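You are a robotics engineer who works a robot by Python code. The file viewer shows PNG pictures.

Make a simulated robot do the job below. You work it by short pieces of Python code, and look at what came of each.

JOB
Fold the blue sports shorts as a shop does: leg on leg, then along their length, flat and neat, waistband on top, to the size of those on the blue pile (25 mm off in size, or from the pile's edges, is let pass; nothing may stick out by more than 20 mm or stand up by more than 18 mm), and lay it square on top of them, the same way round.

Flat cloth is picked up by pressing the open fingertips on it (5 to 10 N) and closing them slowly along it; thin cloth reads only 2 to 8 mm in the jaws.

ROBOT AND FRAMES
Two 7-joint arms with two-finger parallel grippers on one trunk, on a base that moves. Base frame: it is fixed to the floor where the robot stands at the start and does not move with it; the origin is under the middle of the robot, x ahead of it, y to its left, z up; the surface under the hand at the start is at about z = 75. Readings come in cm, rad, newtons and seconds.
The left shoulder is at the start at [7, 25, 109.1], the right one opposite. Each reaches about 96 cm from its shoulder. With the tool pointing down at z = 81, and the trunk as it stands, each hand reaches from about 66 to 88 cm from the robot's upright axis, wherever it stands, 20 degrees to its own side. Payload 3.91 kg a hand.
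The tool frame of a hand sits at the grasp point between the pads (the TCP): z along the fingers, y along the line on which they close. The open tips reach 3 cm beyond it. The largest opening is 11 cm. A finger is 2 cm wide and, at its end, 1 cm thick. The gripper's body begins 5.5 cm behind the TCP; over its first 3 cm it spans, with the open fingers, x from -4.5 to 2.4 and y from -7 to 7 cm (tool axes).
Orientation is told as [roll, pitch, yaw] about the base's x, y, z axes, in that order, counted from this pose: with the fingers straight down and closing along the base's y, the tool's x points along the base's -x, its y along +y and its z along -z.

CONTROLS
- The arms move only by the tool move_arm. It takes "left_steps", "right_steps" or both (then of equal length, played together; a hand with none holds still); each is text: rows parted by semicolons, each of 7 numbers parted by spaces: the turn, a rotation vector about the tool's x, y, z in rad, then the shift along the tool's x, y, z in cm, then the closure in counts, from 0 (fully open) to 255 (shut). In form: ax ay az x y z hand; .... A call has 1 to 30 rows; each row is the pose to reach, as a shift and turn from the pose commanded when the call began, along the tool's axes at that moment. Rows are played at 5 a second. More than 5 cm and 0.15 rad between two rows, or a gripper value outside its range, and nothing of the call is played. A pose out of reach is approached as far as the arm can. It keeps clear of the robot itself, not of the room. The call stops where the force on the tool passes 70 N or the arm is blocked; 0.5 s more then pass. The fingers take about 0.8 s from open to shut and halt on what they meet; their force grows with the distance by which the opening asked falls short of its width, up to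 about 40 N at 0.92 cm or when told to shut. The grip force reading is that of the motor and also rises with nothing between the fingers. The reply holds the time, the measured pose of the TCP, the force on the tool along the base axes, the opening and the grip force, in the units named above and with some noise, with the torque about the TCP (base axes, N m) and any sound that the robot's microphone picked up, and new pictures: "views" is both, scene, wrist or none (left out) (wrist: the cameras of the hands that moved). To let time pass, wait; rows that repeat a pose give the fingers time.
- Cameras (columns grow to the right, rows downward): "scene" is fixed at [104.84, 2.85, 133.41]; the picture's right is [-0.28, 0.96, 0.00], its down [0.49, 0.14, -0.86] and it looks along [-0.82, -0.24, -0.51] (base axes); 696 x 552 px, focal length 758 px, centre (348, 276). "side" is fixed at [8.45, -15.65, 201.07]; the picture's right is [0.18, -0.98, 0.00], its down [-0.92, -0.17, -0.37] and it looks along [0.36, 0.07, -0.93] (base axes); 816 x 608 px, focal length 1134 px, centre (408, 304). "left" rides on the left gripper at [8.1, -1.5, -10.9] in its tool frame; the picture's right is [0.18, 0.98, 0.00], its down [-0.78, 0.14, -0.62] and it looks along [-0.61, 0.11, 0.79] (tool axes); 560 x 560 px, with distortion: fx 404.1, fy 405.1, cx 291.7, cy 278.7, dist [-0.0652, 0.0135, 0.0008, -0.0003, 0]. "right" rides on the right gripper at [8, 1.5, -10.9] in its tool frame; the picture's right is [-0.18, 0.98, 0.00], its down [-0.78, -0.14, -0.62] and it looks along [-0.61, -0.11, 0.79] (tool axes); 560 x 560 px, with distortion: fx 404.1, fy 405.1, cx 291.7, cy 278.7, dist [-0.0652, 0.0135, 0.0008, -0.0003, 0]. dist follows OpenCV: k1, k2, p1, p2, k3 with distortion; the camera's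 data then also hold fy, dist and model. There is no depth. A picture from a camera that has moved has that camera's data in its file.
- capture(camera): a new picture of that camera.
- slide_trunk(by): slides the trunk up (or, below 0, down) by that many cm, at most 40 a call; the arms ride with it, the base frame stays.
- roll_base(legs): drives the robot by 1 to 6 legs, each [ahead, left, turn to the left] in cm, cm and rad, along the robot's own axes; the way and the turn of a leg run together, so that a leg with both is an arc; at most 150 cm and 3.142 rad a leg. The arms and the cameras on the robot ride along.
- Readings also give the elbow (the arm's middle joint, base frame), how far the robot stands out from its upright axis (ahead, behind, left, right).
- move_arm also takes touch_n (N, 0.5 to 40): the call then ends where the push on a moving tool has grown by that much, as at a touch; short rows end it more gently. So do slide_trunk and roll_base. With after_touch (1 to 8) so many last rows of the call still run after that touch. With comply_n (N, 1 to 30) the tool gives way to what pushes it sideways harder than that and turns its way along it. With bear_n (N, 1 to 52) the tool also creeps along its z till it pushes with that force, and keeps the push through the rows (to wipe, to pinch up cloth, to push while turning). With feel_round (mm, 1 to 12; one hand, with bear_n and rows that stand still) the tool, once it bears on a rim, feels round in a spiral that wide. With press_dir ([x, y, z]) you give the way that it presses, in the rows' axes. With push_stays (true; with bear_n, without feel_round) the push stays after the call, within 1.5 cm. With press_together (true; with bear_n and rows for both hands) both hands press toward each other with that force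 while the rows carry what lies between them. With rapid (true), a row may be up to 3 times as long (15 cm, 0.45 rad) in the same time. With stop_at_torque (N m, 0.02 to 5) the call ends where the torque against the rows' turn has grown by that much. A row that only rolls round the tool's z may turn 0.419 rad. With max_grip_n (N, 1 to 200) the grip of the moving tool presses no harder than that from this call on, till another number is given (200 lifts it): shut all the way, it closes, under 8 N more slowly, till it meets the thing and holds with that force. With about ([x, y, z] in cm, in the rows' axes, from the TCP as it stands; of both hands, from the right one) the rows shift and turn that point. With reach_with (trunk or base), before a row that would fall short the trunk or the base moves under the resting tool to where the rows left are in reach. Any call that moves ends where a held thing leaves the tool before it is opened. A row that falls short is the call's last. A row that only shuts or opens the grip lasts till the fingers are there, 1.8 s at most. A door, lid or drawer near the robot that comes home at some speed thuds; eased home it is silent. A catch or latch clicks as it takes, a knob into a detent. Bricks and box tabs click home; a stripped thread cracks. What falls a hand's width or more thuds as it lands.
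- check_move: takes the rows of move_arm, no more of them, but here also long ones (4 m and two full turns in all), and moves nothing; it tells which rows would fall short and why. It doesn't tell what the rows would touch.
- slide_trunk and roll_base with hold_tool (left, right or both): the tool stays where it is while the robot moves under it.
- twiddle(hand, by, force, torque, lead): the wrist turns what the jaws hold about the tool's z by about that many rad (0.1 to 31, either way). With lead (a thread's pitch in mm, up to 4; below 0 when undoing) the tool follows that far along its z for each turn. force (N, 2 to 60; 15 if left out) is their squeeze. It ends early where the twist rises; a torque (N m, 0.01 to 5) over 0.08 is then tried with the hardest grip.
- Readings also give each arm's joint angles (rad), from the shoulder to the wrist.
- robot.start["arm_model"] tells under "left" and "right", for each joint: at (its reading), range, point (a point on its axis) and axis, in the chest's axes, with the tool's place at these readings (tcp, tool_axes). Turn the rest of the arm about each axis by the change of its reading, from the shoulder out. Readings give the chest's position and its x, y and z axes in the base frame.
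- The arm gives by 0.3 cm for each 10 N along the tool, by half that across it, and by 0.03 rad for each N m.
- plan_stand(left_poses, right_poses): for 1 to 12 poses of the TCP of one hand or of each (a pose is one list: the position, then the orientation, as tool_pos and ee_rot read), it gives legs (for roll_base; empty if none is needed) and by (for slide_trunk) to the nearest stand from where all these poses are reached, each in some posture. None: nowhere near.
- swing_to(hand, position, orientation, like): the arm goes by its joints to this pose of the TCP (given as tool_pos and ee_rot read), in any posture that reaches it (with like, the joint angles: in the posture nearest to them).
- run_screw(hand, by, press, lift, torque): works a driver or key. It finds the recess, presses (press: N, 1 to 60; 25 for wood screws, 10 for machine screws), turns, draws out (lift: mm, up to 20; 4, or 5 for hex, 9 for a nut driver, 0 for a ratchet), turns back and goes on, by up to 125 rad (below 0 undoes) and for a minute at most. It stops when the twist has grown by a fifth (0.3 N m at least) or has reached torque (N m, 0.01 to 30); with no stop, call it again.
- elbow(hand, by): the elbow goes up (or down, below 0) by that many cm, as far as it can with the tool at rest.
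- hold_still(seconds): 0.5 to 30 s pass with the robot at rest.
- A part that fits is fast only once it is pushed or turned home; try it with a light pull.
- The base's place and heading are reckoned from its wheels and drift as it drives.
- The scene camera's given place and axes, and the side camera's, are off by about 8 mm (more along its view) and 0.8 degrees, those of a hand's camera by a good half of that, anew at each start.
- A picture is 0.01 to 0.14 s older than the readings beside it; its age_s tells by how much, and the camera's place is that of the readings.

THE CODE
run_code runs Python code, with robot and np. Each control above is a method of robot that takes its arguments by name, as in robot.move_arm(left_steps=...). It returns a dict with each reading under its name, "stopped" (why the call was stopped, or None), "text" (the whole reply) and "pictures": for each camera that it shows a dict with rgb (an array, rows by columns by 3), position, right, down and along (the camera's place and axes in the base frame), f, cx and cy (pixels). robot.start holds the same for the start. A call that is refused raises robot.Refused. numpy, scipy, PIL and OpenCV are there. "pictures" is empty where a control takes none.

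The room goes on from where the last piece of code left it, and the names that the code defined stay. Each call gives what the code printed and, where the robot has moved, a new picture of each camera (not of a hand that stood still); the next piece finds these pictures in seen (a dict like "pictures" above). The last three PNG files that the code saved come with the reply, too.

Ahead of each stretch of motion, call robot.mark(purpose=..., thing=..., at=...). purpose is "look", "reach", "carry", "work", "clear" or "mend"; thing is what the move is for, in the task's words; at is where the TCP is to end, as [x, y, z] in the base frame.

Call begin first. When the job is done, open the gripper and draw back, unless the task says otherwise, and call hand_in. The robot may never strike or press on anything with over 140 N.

Request:
begin()

```text
The code runs in /workdir/runs/start0.
t: 0.0
left_tool_pos: [58.79, 5.89, 112.86]
left_ee_rot: [-0.002, 0.002, 0.002]
left_wrist_force: [0.0, 0.0, 0.0]
left_wrist_torque: [0.0, 0.0, 0.0]
left_grip_width: 11.0
left_grasp_force: 0.1
left_joint angles: [2.046, 0.384, -1.649, 1.489, 2.002, -1.703, 1.119]
left_elbow: [40.7, 38.09, 126.31]
right_tool_pos: [40.14, -41.69, 109.87]
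right_ee_rot: [0.003, 0.005, -0.002]
right_wrist_force: [0.0, 0.0, 0.0]
right_wrist_torque: [0.0, 0.0, 0.0]
right_grip_width: 11.0
right_grasp_force: 0.1
right_joint angles: [2.773, 1.344, -2.306, 2.101, -1.14, 1.841, -2.417]
right_elbow: [11.99, -63.59, 118.4]
trunk travel left (down, up): [-52.6, 41.4]
robot x, y, heading: [0.11, 0.04, 0.0]
stands out: [64.0, 29.0, 45.0, 72.0]
chest position: [0.35, -0.13, 109.05]
chest axes: [[1.0, 0.0, -0.0033], [0.0, 1.0, 0.0013], [0.0033, -0.0013, 1.0]]
at 0 s; pictures: scene, right, left, side
```

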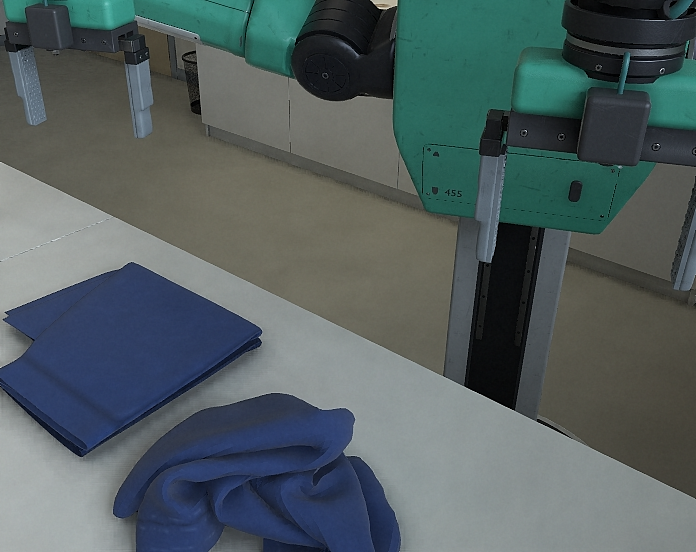

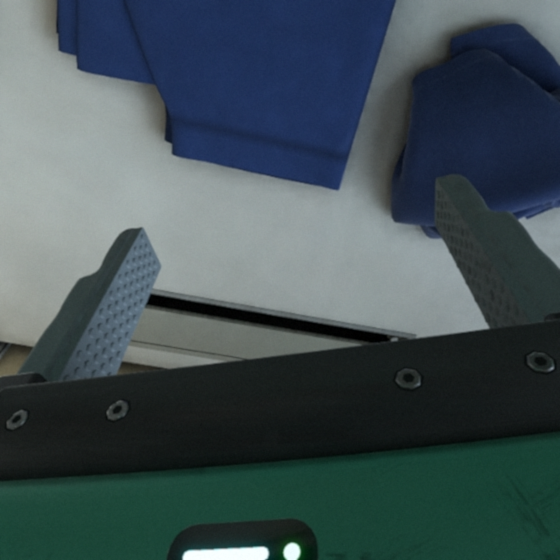

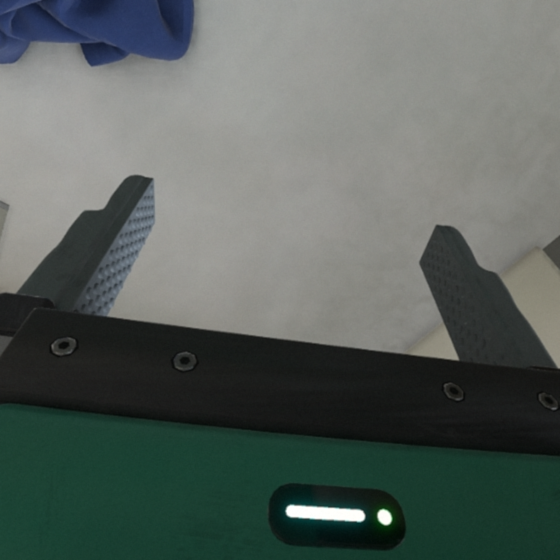

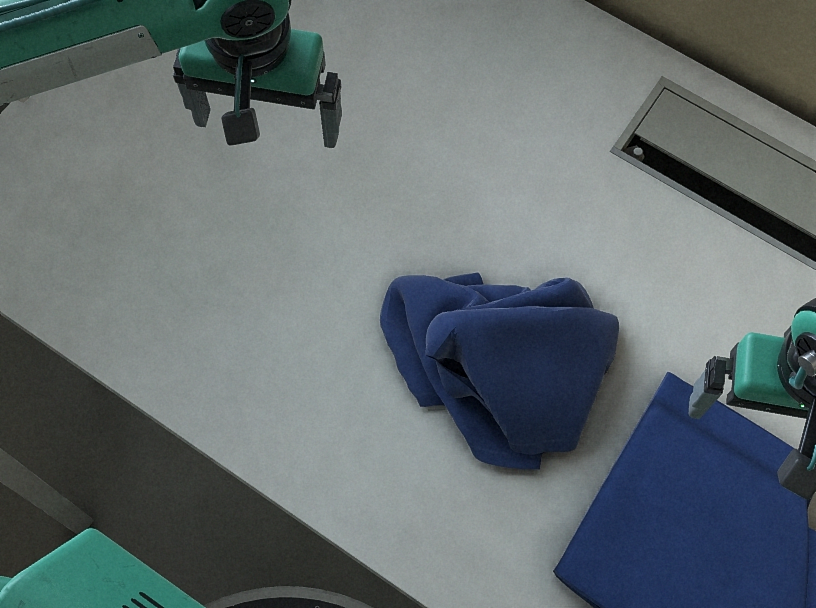

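```python
import numpy as np, cv2, json
from PIL import Image
S=robot.start
print(S.keys())
for k,v in S['pictures'].items():
    print(k,{a:(b if a!='rgb' else b.shape) for a,b in v.items()})
print(S['arm_model'])
print(S['text'])
```

```text
dict_keys(['stopped', 'text', 't', 'left_tool_pos', 'left_ee_rot', 'left_wrist_force', 'left_wrist_torque', 'left_grip_width', 'left_grasp_force', 'left_joint angles', 'left_elbow', 'right_tool_pos', 'right_ee_rot', 'right_wrist_force', 'right_wrist_torque', 'right_grip_width', 'right_grasp_force', 'right_joint angles', 'right_elbow', 'trunk travel left (down, up)', 'robot x, y, heading', 'stands out', 'chest position', 'chest axes', 'pictures', 'arm_model'])
scene {'position': array([104.84,   2.85, 133.41]), 'right': array([-0.2767,  0.961 ,  0.    ]), 'down': array([ 0.4937,  0.1422, -0.8579]), 'along': array([-0.8244, -0.2374, -0.5137]), 'f': 758.3, 'cx': 348.0, 'cy': 276.0, 'age_s': 0.046, 'rgb': (552, 696, 3)}
right {'position': array([ 32.14, -40.38, 120.92]), 'right': array([0.1812, 0.9835, 0.001 ]), 'down': array([ 0.7786, -0.1441,  0.6108]), 'along': array([ 0.6008, -0.11  , -0.7918]), 'f': 404.1, 'cx': 291.7, 'cy': 278.7, 'fy': 405.1, 'dist': array([-0.0652,  0.0135,  0.0008, -0.0003,  0.    ]), 'model': 'radial', 'age_s': 0.032, 'rgb': (560, 560, 3)}
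left {'position': array([ 50.69,   4.44, 123.72]), 'right': array([-0.1796,  0.9837, -0.002 ]), 'down': array([0.7767, 0.143 , 0.6135]), 'along': array([ 0.6038,  0.1086, -0.7897]), 'f': 404.1, 'cx': 291.7, 'cy': 278.7, 'fy': 405.1, 'dist': array([-0.0652,  0.0135,  0.0008, -0.0003,  0.    ]), 'model': 'radial', 'age_s': 0.046, 'rgb': (560, 560, 3)}
side {'position': array([  8.45, -15.65, 201.07]), 'right': array([ 0.1803, -0.9836,  0.    ]), 'down': array([-0.9153, -0.1678, -0.3661]), 'along': array([ 0.3601,  0.066 , -0.9306]), 'f': 1134.5, 'cx': 408.0, 'cy': 304.0, 'age_s': 0.041, 'rgb': (608, 816, 3)}
{'left': {'at': [2.04587, 0.38397, -1.64951, 1.48859, 2.00172, -1.70344, 1.11928], 'range': [[-1.15192, 2.96706], [-0.40143, 2.56563], [-2.56563, 2.56563], [0.03491, 2.51327], [-2.86234, 2.86234], [-2.00713, 2.00713], [-3.00197, 3.00197]], 'point': [[6.64, 17.58, 0.03], [6.64, 25.14, 0.02], [16.52, 29.65, 5.14], [40.3, 38.3, 17.28], [47.02, 28.66, 19.75], [57.94, 6.26, 23.22], [57.97, 6.24, 17.72]], 'axis': [[0.0, -1.0, 0.0013], [-0.4603, 0.0012, 0.8878], [-0.8232, -0.3751, -0.4263], [0.4327, 0.0717, -0.8987], [-0.4341, 0.8903, -0.1379], [-0.8987, -0.4386, -0.0029], [-0.0051, 0.0039, 1.0]], 'slides': [False, False, False, False, False, False, False], 'tcp': [58.04, 6.19, 4.22], 'tool_axes': [[-1.0, -0.0025, -0.0051], [-0.0025, 1.0, -0.0039], [0.0051, -0.0039, -1.0]]}, 'right': {'at': [2.77298, 1.34303, -2.30488, 2.10068, -1.13935, 1.84185, -2.41676], 'range': [[-1.15192, 2.96706], [-0.40143, 2.56563], [-2.56563, 2.56563], [0.03491, 2.51327], [-2.86234, 2.86234], [-2.00713, 2.00713], [-3.00197, 3.00197]], 'point': [[6.64, -17.3, 0.08], [6.64, -24.86, 0.09], [7.61, -36.54, 2.63], [11.64, -63.48, 9.45], [21.22, -57.44, 13.44], [39.39, -41.4, 20.21], [39.39, -41.4, 14.71]],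 'axis': [[0.0, -1.0, 0.0013], [0.934, -0.0005, -0.3573], [0.0807, -0.9739, 0.2122], [-0.4603, 0.1524, 0.8746], [0.7221, 0.6374, 0.269], [-0.6616, 0.7499, -0.0008], [0.0015, 0.0003, -1.0]], 'slides': [False, False, False, False, False, False, False], 'tcp': [39.41, -41.4, 1.21], 'tool_axes': [[-1.0, 0.0018, -0.0015], [0.0018, 1.0, 0.0003], [0.0015, 0.0003, -1.0]]}}
t: 0.0
left_tool_pos: [58.79, 5.89, 112.86]
left_ee_rot: [-0.002, 0.002, 0.002]
left_wrist_force: [0.0, 0.0, 0.0]
left_wrist_torque: [0.0, 0.0, 0.0]
left_grip_width: 11.0
left_grasp_force: 0.1
left_joint angles: [2.046, 0.384, -1.649, 1.489, 2.002, -1.703, 1.119]
left_elbow: [40.7, 38.09, 126.31]
right_tool_pos: [40.14, -41.69, 109.87]
right_ee_rot: [0.003, 0.005, -0.002]
right_wrist_force: [0.0, 0.0, 0.0]
right_wrist_torque: [0.0, 0.0, 0.0]
right_grip_width: 11.0
right_grasp_force: 0.1
right_joint angles: [2.773, 1.344, -2.306, 2.101, -1.14, 1.841, -2.417]
right_elbow: [11.99, -63.59, 118.4]
trunk travel left (down, up): [-52.6, 41.4]
robot x, y, heading: [0.11, 0.04, 0.0]
stands out: [64.0, 29.0, 45.0, 72.0]
chest position: [0.35, -0.13, 109.05]
chest axes: [[1.0, 0.0, -0.0033], [0.0, 1.0, 0.0013], [0.0033, -0.0013, 1.0]]
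at 0 s; pictures: none, as the robot has not moved
```

```python
from scipy.spatial.transform import Rotation as Rot
def proj(c,P):
    P=np.asarray(P,float); d=P-c['position']
    x=d@c['right']; y=d@c['down']; z=d@c['along']
    xn=x/z; yn=y/z
    if 'dist' in c:
        k1,k2,p1,p2,k3=c['dist']; r2=xn*xn+yn*yn
        g=1+k1*r2+k2*r2*r2+k3*r2**3
        xn,yn=xn*g+2*p1*xn*yn+p2*(r2+2*xn*xn), yn*g+p1*(r2+2*yn*yn)+2*p2*xn*yn
    u=c['cx']+c['f']*xn; v=c['cy']+c.get('fy',c['f'])*yn
    u=np.where(z>0,u,-1e4)
    return np.stack([u,v],-1)
def ray(c,u,v):
    K=np.array([[c['f'],0,c['cx']],[0,c.get('fy',c['f']),c['cy']],[0,0,1]])
    p=cv2.undistortPoints(np.array([[[u,v]]],float),K,np.array(c.get('dist',np.zeros(5)),float))[0,0]
    d=p[0]*c['right']+p[1]*c['down']+c['along']
    return d/np.linalg.norm(d)
def bp(c,u,v,z=75.):
    d=ray(c,u,v); t=(z-c['position'][2])/d[2]
    return c['position']+t*d
def tri(*obs):
    A=np.zeros((3,3)); b=np.zeros(3)
    for c,u,v in obs:
        d=ray(c,u,v); M=np.eye(3)-np.outer(d,d); A+=M; b+=M@c['position']
    P=np.linalg.solve(A,b)
    return P,[np.round(np.linalg.norm(np.cross(P-c['position'],ray(c,u,v))),2) for c,u,v in obs]
def ortho(c,z=75.,x0=5,x1=105,y0=-75,y1=55,s=8,grid=True,gain=1.0):
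    # image up = +x, image left = +y
    xs=x1-(np.arange(int((x1-x0)*s))+.5)/s; ys=y1-(np.arange(int((y1-y0)*s))+.5)/s
    X,Y=np.meshgrid(xs,ys,indexing='ij')
    uv=proj(c,np.stack([X,Y,np.full_like(X,z)],-1)).astype(np.float32)
    im=cv2.remap(c['rgb'],uv[...,0],uv[...,1],cv2.INTER_CUBIC)
    if gain!=1.0: im=(255*(im/255.)**(1/gain)).astype(np.uint8)
    im=np.ascontiguousarray(im)
    if grid:
        st=10 if s<12 else 5
        ov=im.copy()
        for x in range(int(np.ceil(x0/st)*st),int(x1)+1,st):
            r=int((x1-x)*s); cv2.line(ov,(0,r),(im.shape[1],r),(255,255,0),1); cv2.putText(im,str(x),(2,r-2),0,.4,(255,0,0),1); cv2.putText(ov,str(x),(2,r-2),0,.4,(255,0,0),1)
        for y in range(int(np.ceil(y0/st)*st),int(y1)+1,st):
            q=int((y1-y)*s); cv2.line(ov,(q,0),(q,im.shape[0]),(255,255,0),1); cv2.putText(im,str(y),(q+2,12),0,.4,(255,0,0),1); cv2.putText(ov,str(y),(q+2,12),0,.4,(255,0,0),1)
        im=cv2.addWeighted(im,.72,ov,.28,0)
    return im
def save(im,n): Image.fromarray(im).save(n+'.png')
def crop(c,u0,v0,u1,v1,s=3,gain=1.0):
    im=cv2.resize(c['rgb'][v0:v1,u0:u1],None,fx=s,fy=s,interpolation=cv2.INTER_CUBIC)
    if gain!=1.0: im=(255*(im/255.)**(1/gain)).astype(np.uint8)
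    return im
P0=S['pictures']
save(ortho(P0['side']),'o_side'); save(ortho(P0['scene']),'o_scene'); 
a=ortho(P0['right']); b=ortho(P0['left']); save(np.maximum(a,b),'o_hands')
```

```text
at 0 s; pictures: o_side.png, o_scene.png, o_hands.png
```

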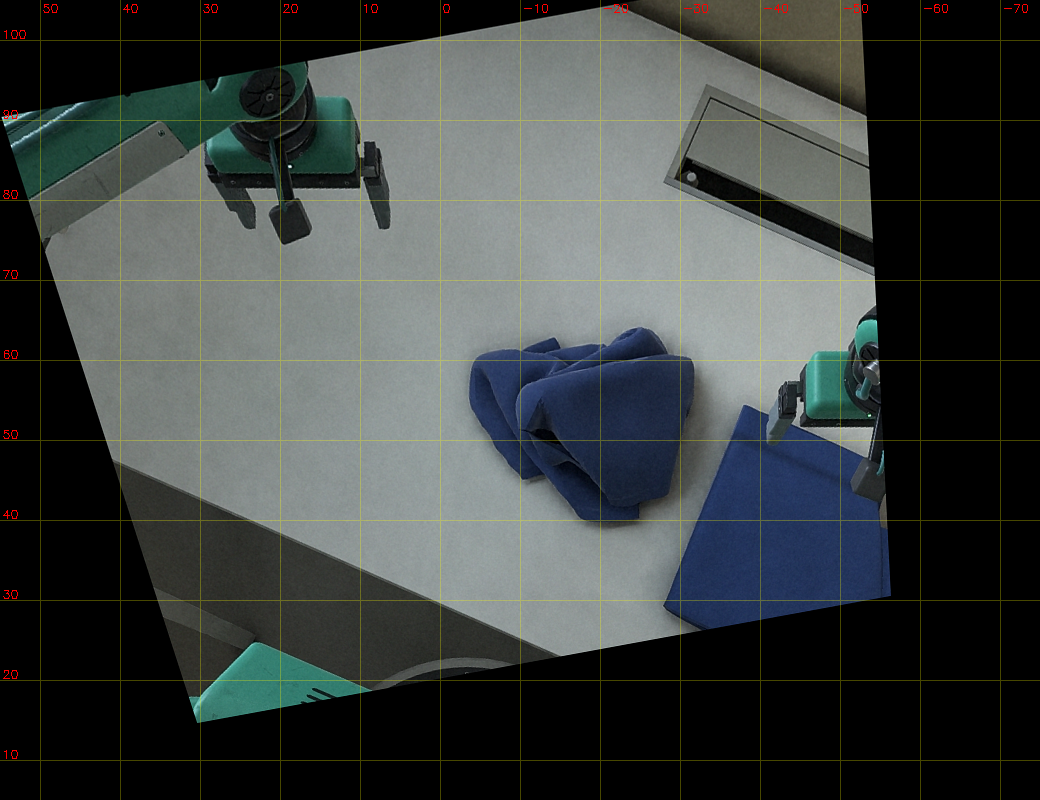

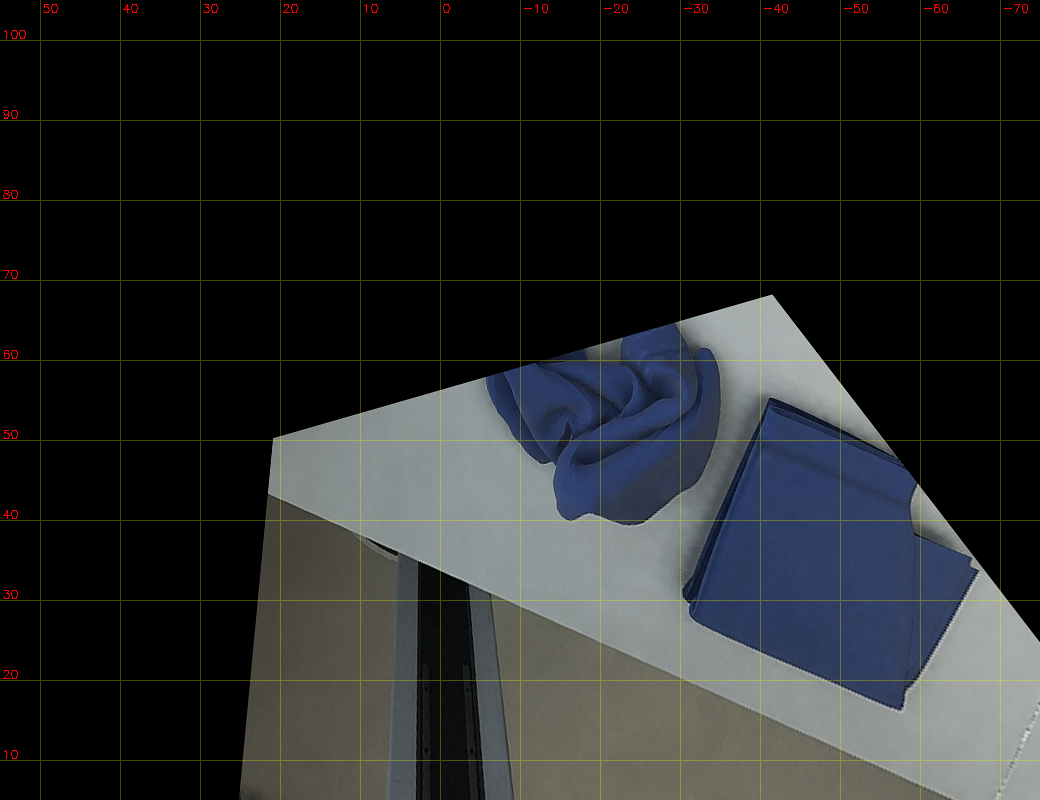

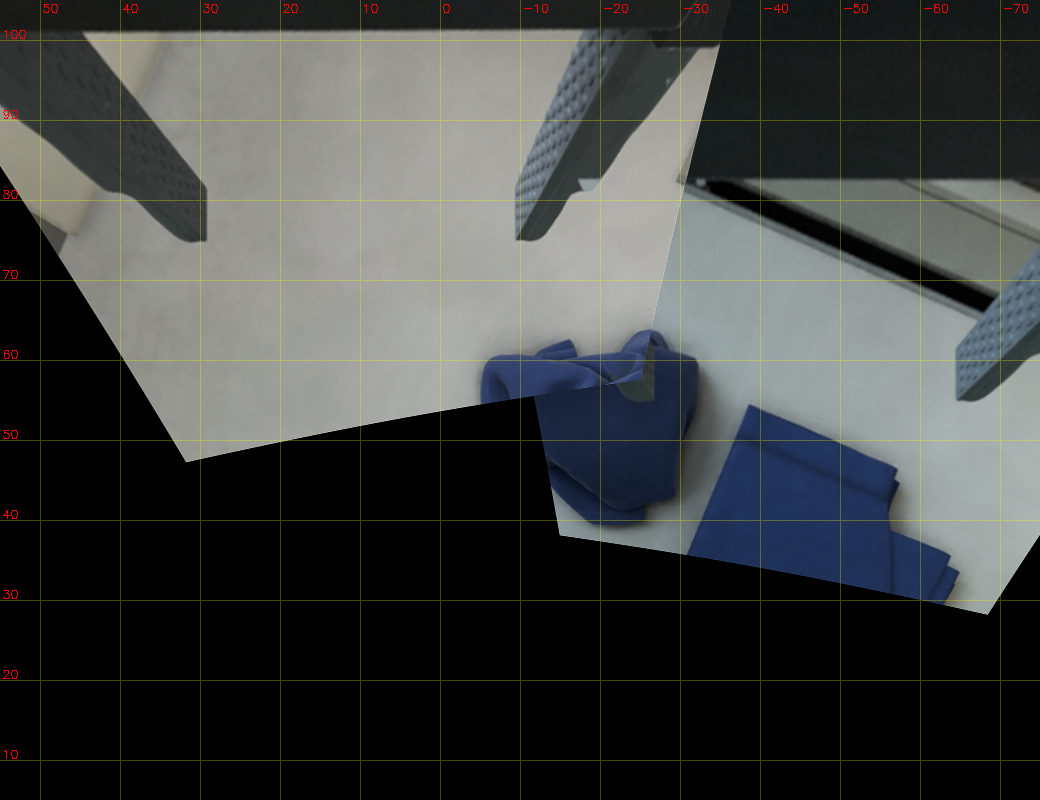

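```python
save(crop(P0['side'],360,250,640,490,4,1.6),'c1')
save(crop(P0['scene'],90,370,420,552,4,1.6),'c2')
save(crop(P0['scene'],0,245,280,470,4,1.6),'c3')
```

```text
at 0 s; pictures: c1.png, c2.png, c3.png
```

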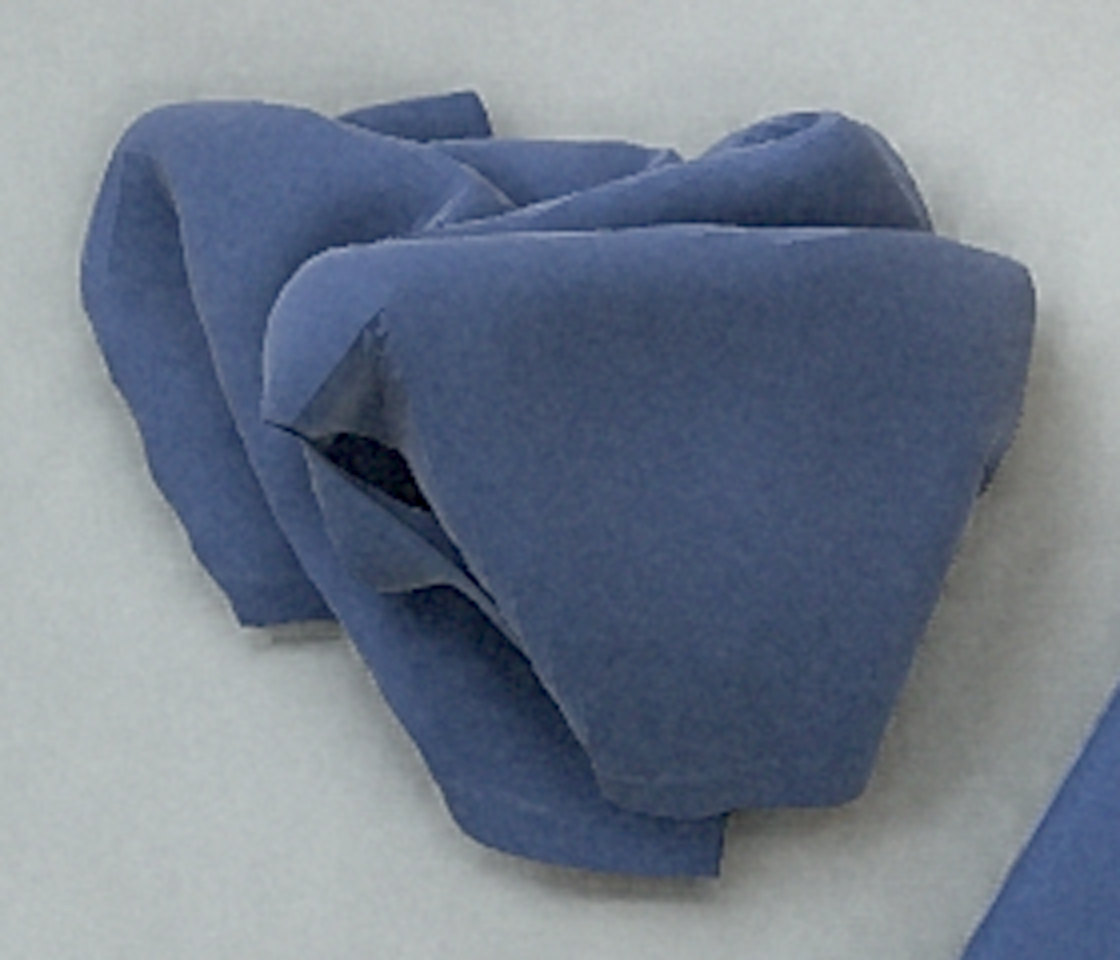

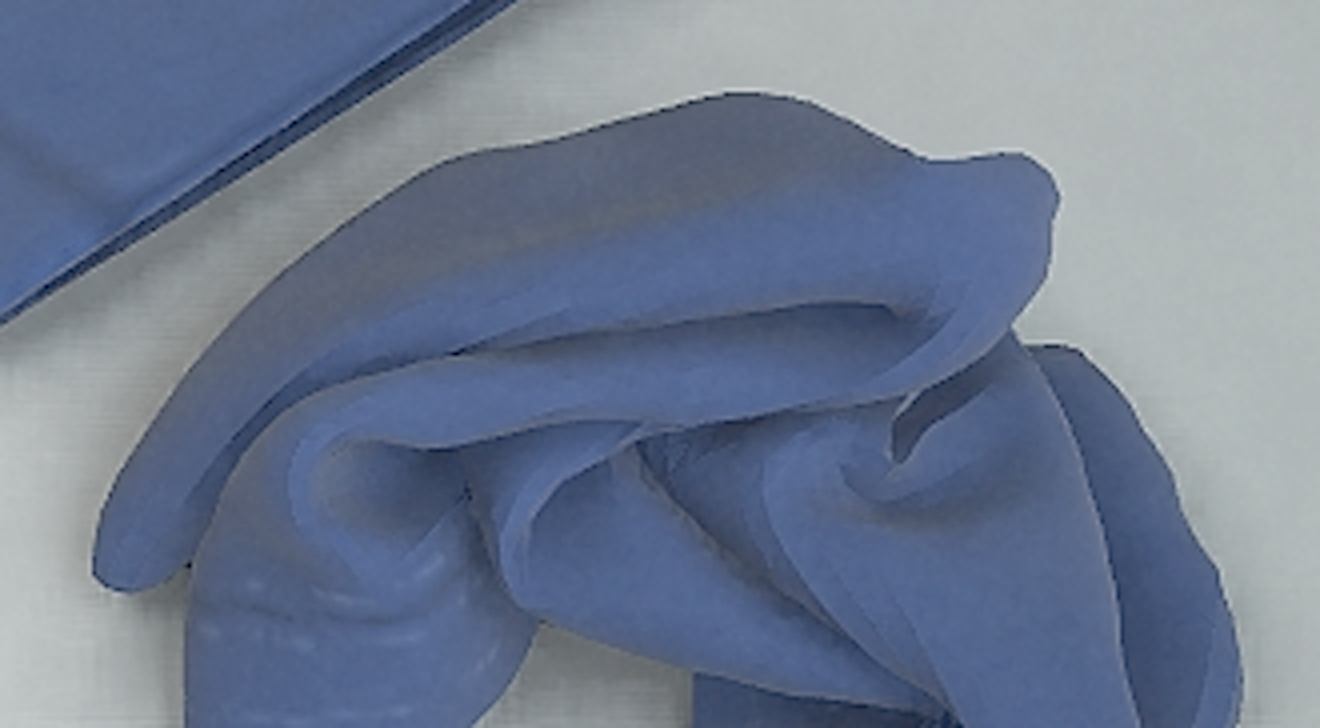

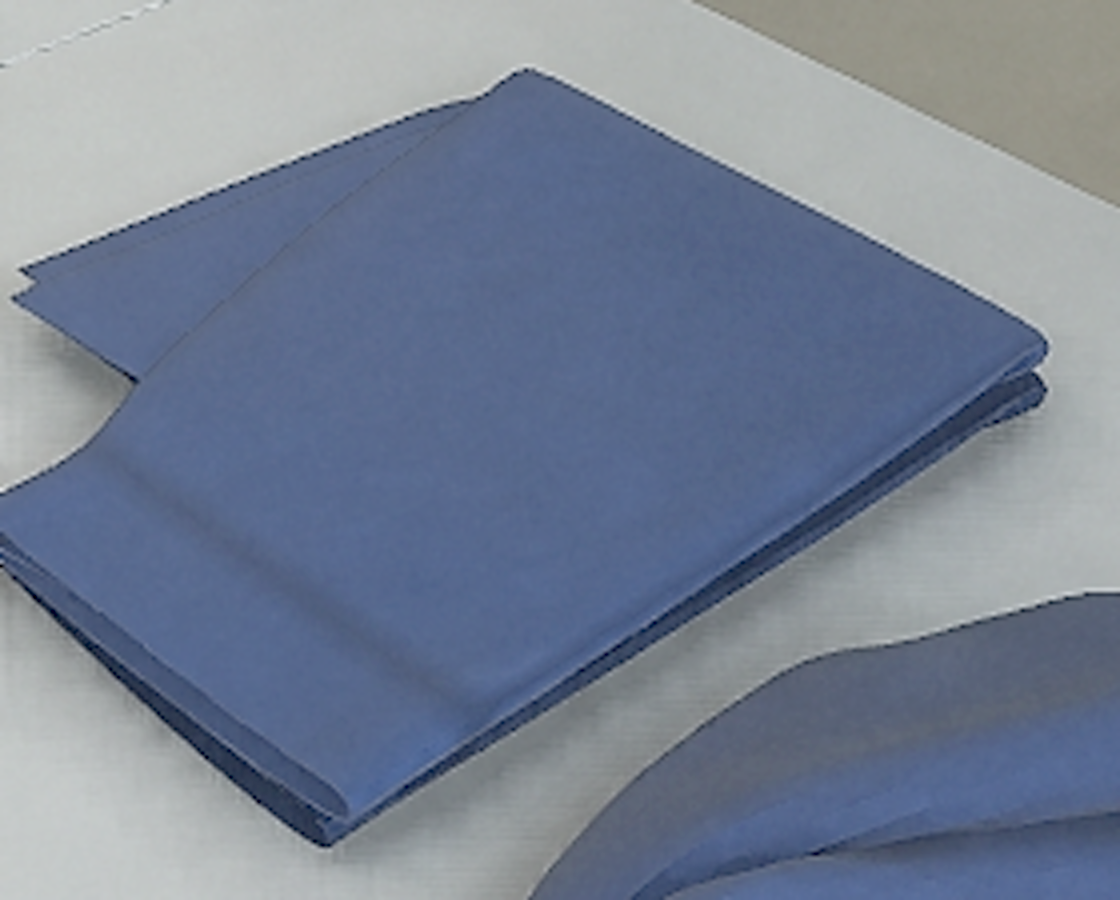

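```python
def cap(name,n=1):
    ims=[]
    for i in range(n):
        r=robot.capture(camera=name)
        c=r['pictures'][name]; ims.append(c['rgb'].astype(np.float32))
    c=dict(c); c['f32']=np.mean(ims,0); c['rgb']=np.clip(c['f32']+.5,0,255).astype(np.uint8)
    return c
import time
t0=time.time()
A={k:cap(k,8) for k in ['side','scene','right','left']}
print(time.time()-t0)
def enh(c,u0,v0,u1,v1,s=4,lo=10,hi=140):
    f=c.get('f32',c['rgb'].astype(np.float32))[v0:v1,u0:u1]
    im=cv2.resize(f,None,fx=s,fy=s,interpolation=cv2.INTER_CUBIC)
    return np.clip((im-lo)/(hi-lo)*255,0,255).astype(np.uint8)
save(enh(A['side'],360,250,640,490,4,10,120),'c1')
save(enh(A['scene'],90,370,420,552,4,10,130),'c2')
a=enh(A['left'],0,0,220,90,5,10,130); b=enh(A['right'],340,0,560,260,5,0,100)
save(np.vstack([a,b]),'c3')
```

```text
8.704456567764282
at 0 s; pictures: c1.png, c2.png, c3.png
```

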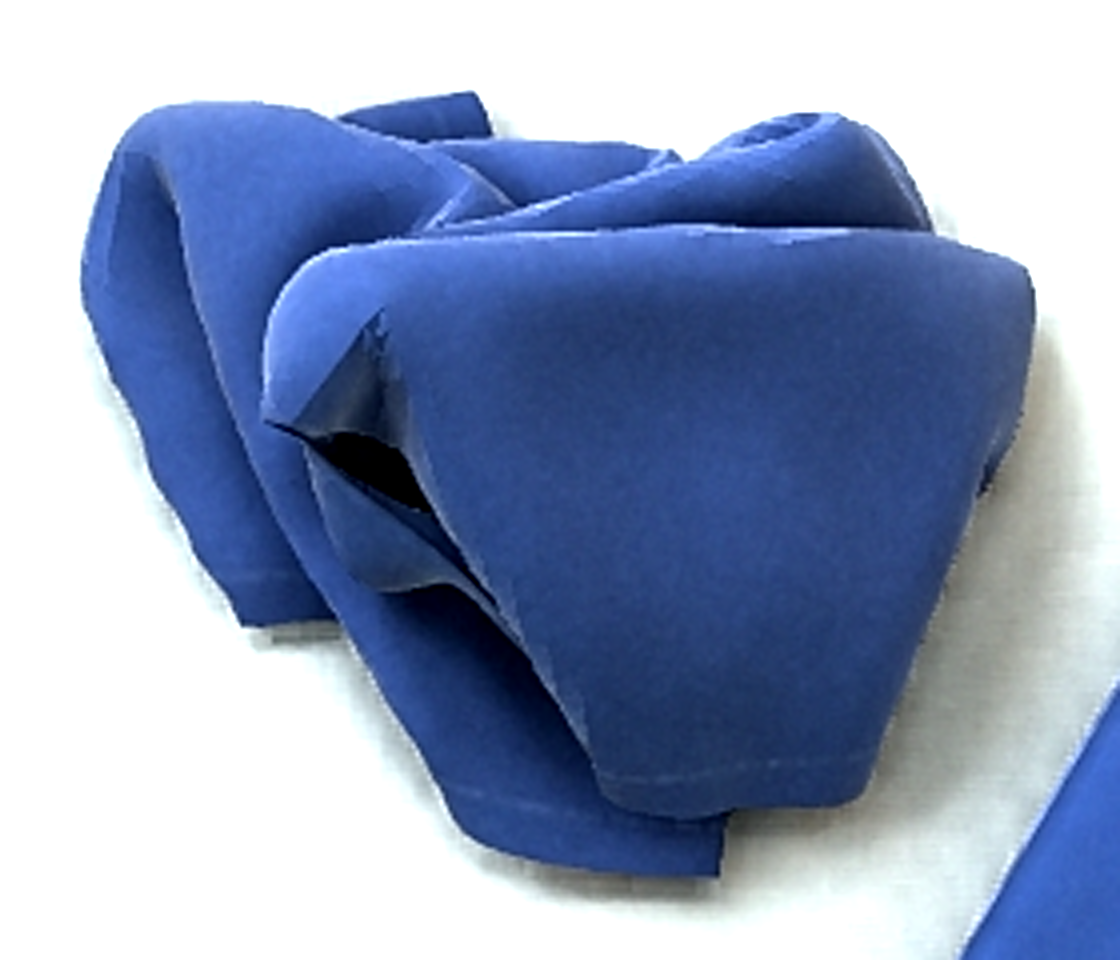

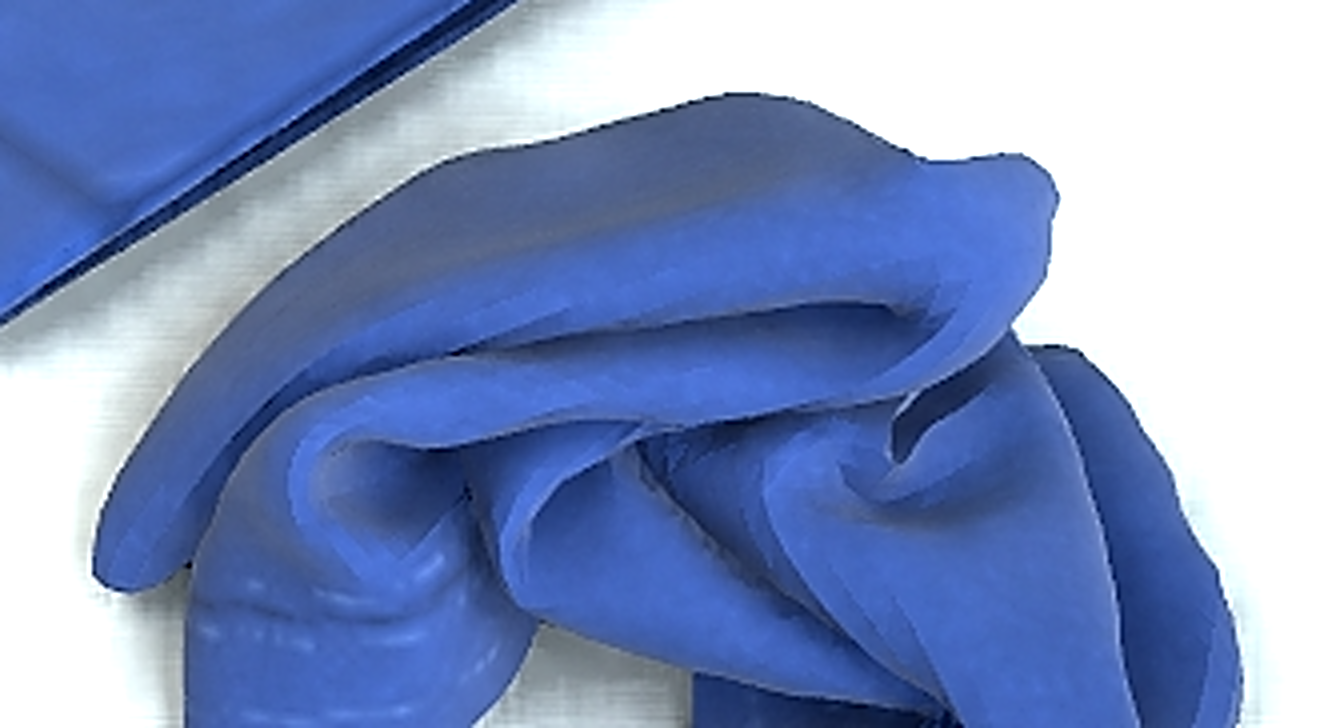

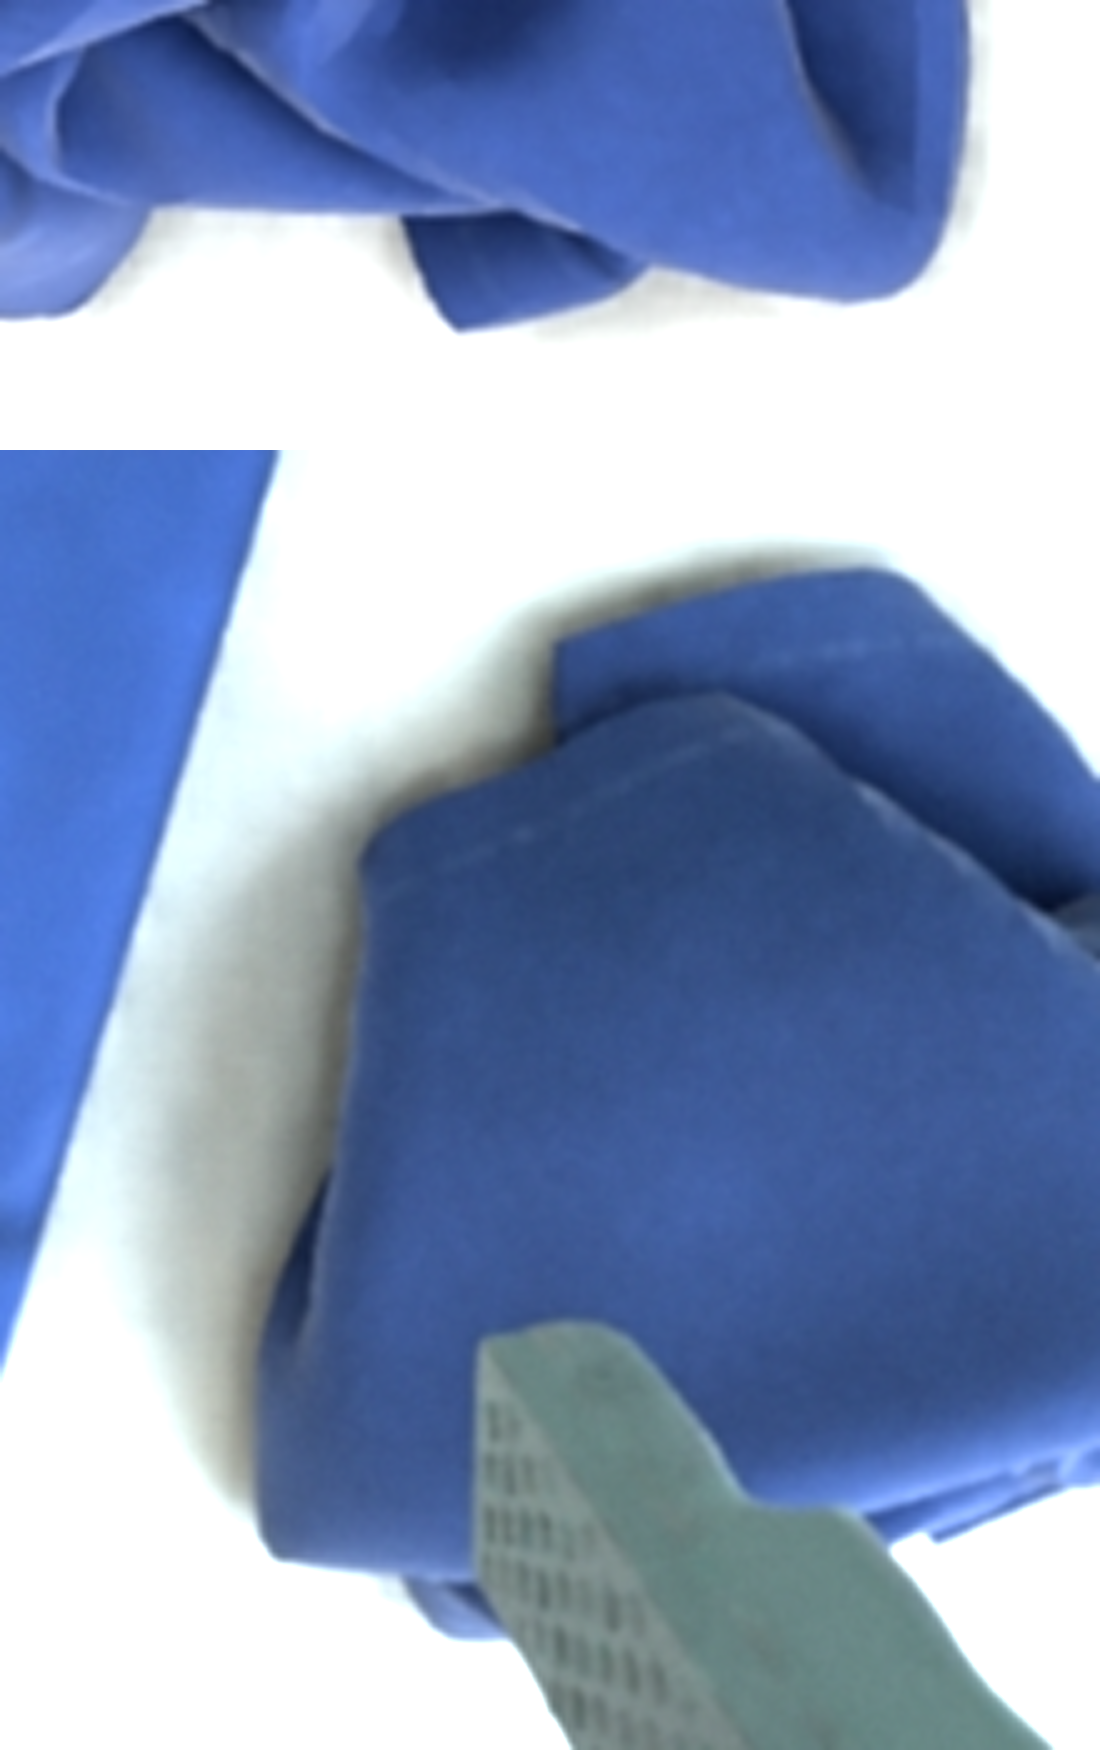

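```python
from scipy.optimize import least_squares
AM=S['arm_model']
R0=np.diag([-1.,1,-1])
def rpy2R(rpy): return Rot.from_euler('xyz',rpy).as_matrix()@R0
def R2rpy(R): return Rot.from_matrix(R@R0.T).as_euler('xyz')
def rod(a,t):
    K=np.array([[0,-a[2],a[1]],[a[2],0,-a[0]],[-a[1],a[0],0]])
    return np.eye(3)+np.sin(t)*K+(1-np.cos(t))*K@K
MD={}
for h in ('left','right'):
    m=AM[h]; ax=np.array(m['axis']); ax/=np.linalg.norm(ax,axis=1)[:,None]
    Rt=Rot.from_matrix(np.array(m['tool_axes']).T).as_matrix()
    MD[h]=dict(at=np.array(m['at']),rng=np.array(m['range']),pt=np.array(m['point']),ax=ax,tcp=np.array(m['tcp']),Rt=Rt)
def fk(h,q):
    m=MD[h]; R=np.eye(3); t=np.zeros(3); pts=[]; axs=[]
    for i in range(7):
        pts.append(R@m['pt'][i]+t); axs.append(R@m['ax'][i])
        Ri=rod(m['ax'][i],q[i]-m['at'][i]); t=t+R@(m['pt'][i]-Ri@m['pt'][i]); R=R@Ri
    return R@m['tcp']+t,R@m['Rt'],np.array(pts),np.array(axs)
def ik(h,p,R,q0,it=80):
    m=MD[h]; q=np.array(q0,float); lo=m['rng'][:,0]+.05; hi=m['rng'][:,1]-.05
    for k in range(it):
        pp,RR,pts,axs=fk(h,q)
        e=np.r_[(p-pp)/30,Rot.from_matrix(R@RR.T).as_rotvec()]
        if np.linalg.norm(e)<2e-3: return q,True
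        J=np.vstack([np.cross(axs,pp-pts).T/30,axs.T])
        act=np.ones(7)
        for _ in range(3):
            Ja=J*act
            dq=Ja.T@np.linalg.solve(Ja@Ja.T+1e-3*np.eye(6),e)
            bad=((q<=lo+1e-6)&(dq<0))|((q>=hi-1e-6)&(dq>0))
            if not bad.any(): break
            act[bad]=0
        n=np.abs(dq).max()
        if n>.3: dq*=.3/n
        q=np.clip(q+dq,lo,hi)
    return q,False
for h in MD:
    p,R,pts,_=fk(h,MD[h]['at']); print(h,p,np.round(np.linalg.norm(np.diff(pts,axis=0),axis=1),1))
# reach map, tool down at table, several trunk heights
for dz in (0,15):
  for h in ('left',):
    print('trunk',dz,h)
    for x in range(90,20,-10):
        row=''
        for y in range(60,-50,-10):
            n=0
            for yaw in (-1.57,-.8,0,.8,1.57):
                q,ok=ik(h,np.array([x,y,78-109.-dz]),rpy2R([0,0,yaw]),MD[h]['at'])
                row+='#' if ok else '.'
            row+=' '
        print(x,row)
```

```text
left [58.04  6.19  4.22] [ 7.6 12.  28.1 12.  25.2  5.5]
right [ 39.41 -41.4    1.21] [ 7.6 12.  28.1 12.  25.2  5.5]
trunk 0 left
90 ..... ..... ..... ..... ..... ..... ..... ..... ..... ..... ..... 
80 ..... ..... ##### ##### ##### ##### ..... ..... ..... ..... ..... 
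70 ##### ##### ##### ##### ##### ##### ##### ##### ..... ..... ..... 
60 ##### ##### ##### ##### ##### ##### ##### ##### ##### ..... ..... 
50 ##### ##### ##### ##### ##### ##### ##### ##### ####. ..... ..... 
40 ##### ##### ##### ##### ##### ##### ####. ####. ####. ..... ..... 
30 ##### ##### ##### ..... ..... ####. ####. ####. ####. ..... ..... 
trunk 15 left
90 ..... ..... ..... ..... ..... ..... ..... ..... ..... ..... ..... 
80 ..... ..... ..... ..... ..... ..... ..... ..... ..... ..... ..... 
70 ..... ##### ##### ##### ##### ##### ##### ..... ..... ..... ..... 
60 ##### ##### ##### ##### ##### ##### ##### ##### ..... ..... ..... 
50 ##### ##### ##### ##### ##### ##### ##### ##### ####. ..... ..... 
40 ##### ##### ##### ##### ##### ##### ##### ##### ##### ..... ..... 
30 ##### ##### ##### ##### ##### ##### ##### ##### ##### ..... .....
at 0 s; pictures: none, as the robot has not moved
```

```python
def tips(st,h):
    p=np.array(st[h+'_tool_pos']); R=rpy2R(st[h+'_ee_rot']); w=st[h+'_grip_width']/2
    return [p+R@np.array([0,s*(w+.5),3]) for s in (-1,1)]
def tipbox(st,h):
    p=np.array(st[h+'_tool_pos']); R=rpy2R(st[h+'_ee_rot']); w=st[h+'_grip_width']/2
    return [[p+R@np.array([a,s*(w+b),3]) for a,b in ((-1,0),(1,0),(1,1),(-1,1))] for s in (-1,1)]
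def tile(c,uv,r=30,s=6,polys=(),gain=1.3):
    u,v=int(round(uv[0])),int(round(uv[1]))
    pad=cv2.copyMakeBorder(c['rgb'],200,200,200,200,cv2.BORDER_CONSTANT)
    im=cv2.resize(pad[v-r+200:v+r+200,u-r+200:u+r+200],None,fx=s,fy=s,interpolation=cv2.INTER_CUBIC)
    im=np.ascontiguousarray((255*(im/255.)**(1/gain)).astype(np.uint8))
    for P in polys:
        q=(proj(c,np.array(P))-[u-r,v-r]+.5)*s
        cv2.polylines(im,[q.astype(np.int32)],True,(255,0,0),1)
    cv2.putText(im,f'{u-r},{v-r} x{s}',(3,14),0,.5,(255,255,0),1)
    return im
T=[]
for cam in ('side','scene'):
    row=[]
    for h in ('left','right'):
        for t,b in zip(tips(S,h),tipbox(S,h)):
            uv=proj(A[cam],t); print(cam,h,np.round(t,1),np.round(uv,1))
            row.append(tile(A[cam],uv,polys=[b],s=5))
    T.append(np.hstack(row))
row=[]
for h in ('left','right'):
    for t,b in zip(tips(S,h),tipbox(S,h)):
        uv=proj(A[h],t); row.append(tile(A[h],uv,polys=[b],s=5))
T.append(np.hstack(row))
save(np.vstack(T),'c1')
```

```text
side left [ 5.880e+01 -1.000e-01  1.099e+02] [340.4 137.1]
side left [ 58.8  11.9 109.8] [213.1 117. ]
side right [ 40.1 -47.7 106.9] [843.4 431.4]
side right [ 40.1 -35.7 106.9] [703.  406.6]
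scene left [ 5.880e+01 -1.000e-01  1.099e+02] [495.8 231.8]
scene left [ 58.8  11.9 109.8] [687.  256.3]
scene right [ 40.1 -47.7 106.9] [ 53.8 119. ]
scene right [ 40.1 -35.7 106.9] [157.5 129.8]
at 0 s; pictures: c1.png
```

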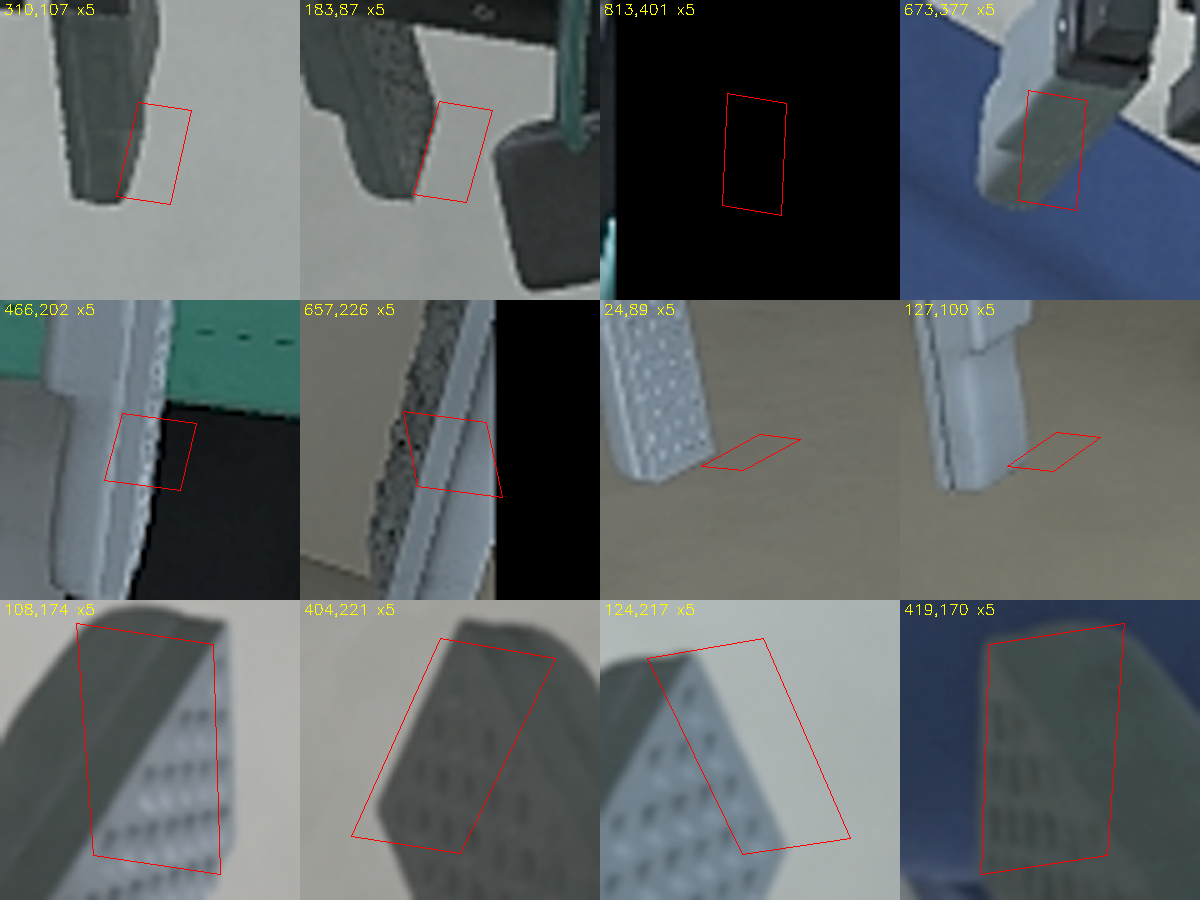

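```python
L=[('side',611,151),('right',416,336),('side',669,373),('right',339,189),
('scene',87,452),('side',554,573),('scene',262,335),('side',540,469),
('right',451,39),('side',479,273),('left',92,66),('scene',10,315),
('right',70,55),('scene',487,255),('scene',683,282),('side',638,152)]
ts=[tile(A[c],(u,v),r=20,s=7,gain=1.5) for c,u,v in L]
save(np.vstack([np.hstack(ts[i:i+4]) for i in range(0,16,4)]),'c1')
```

```text
at 0 s; pictures: c1.png
```

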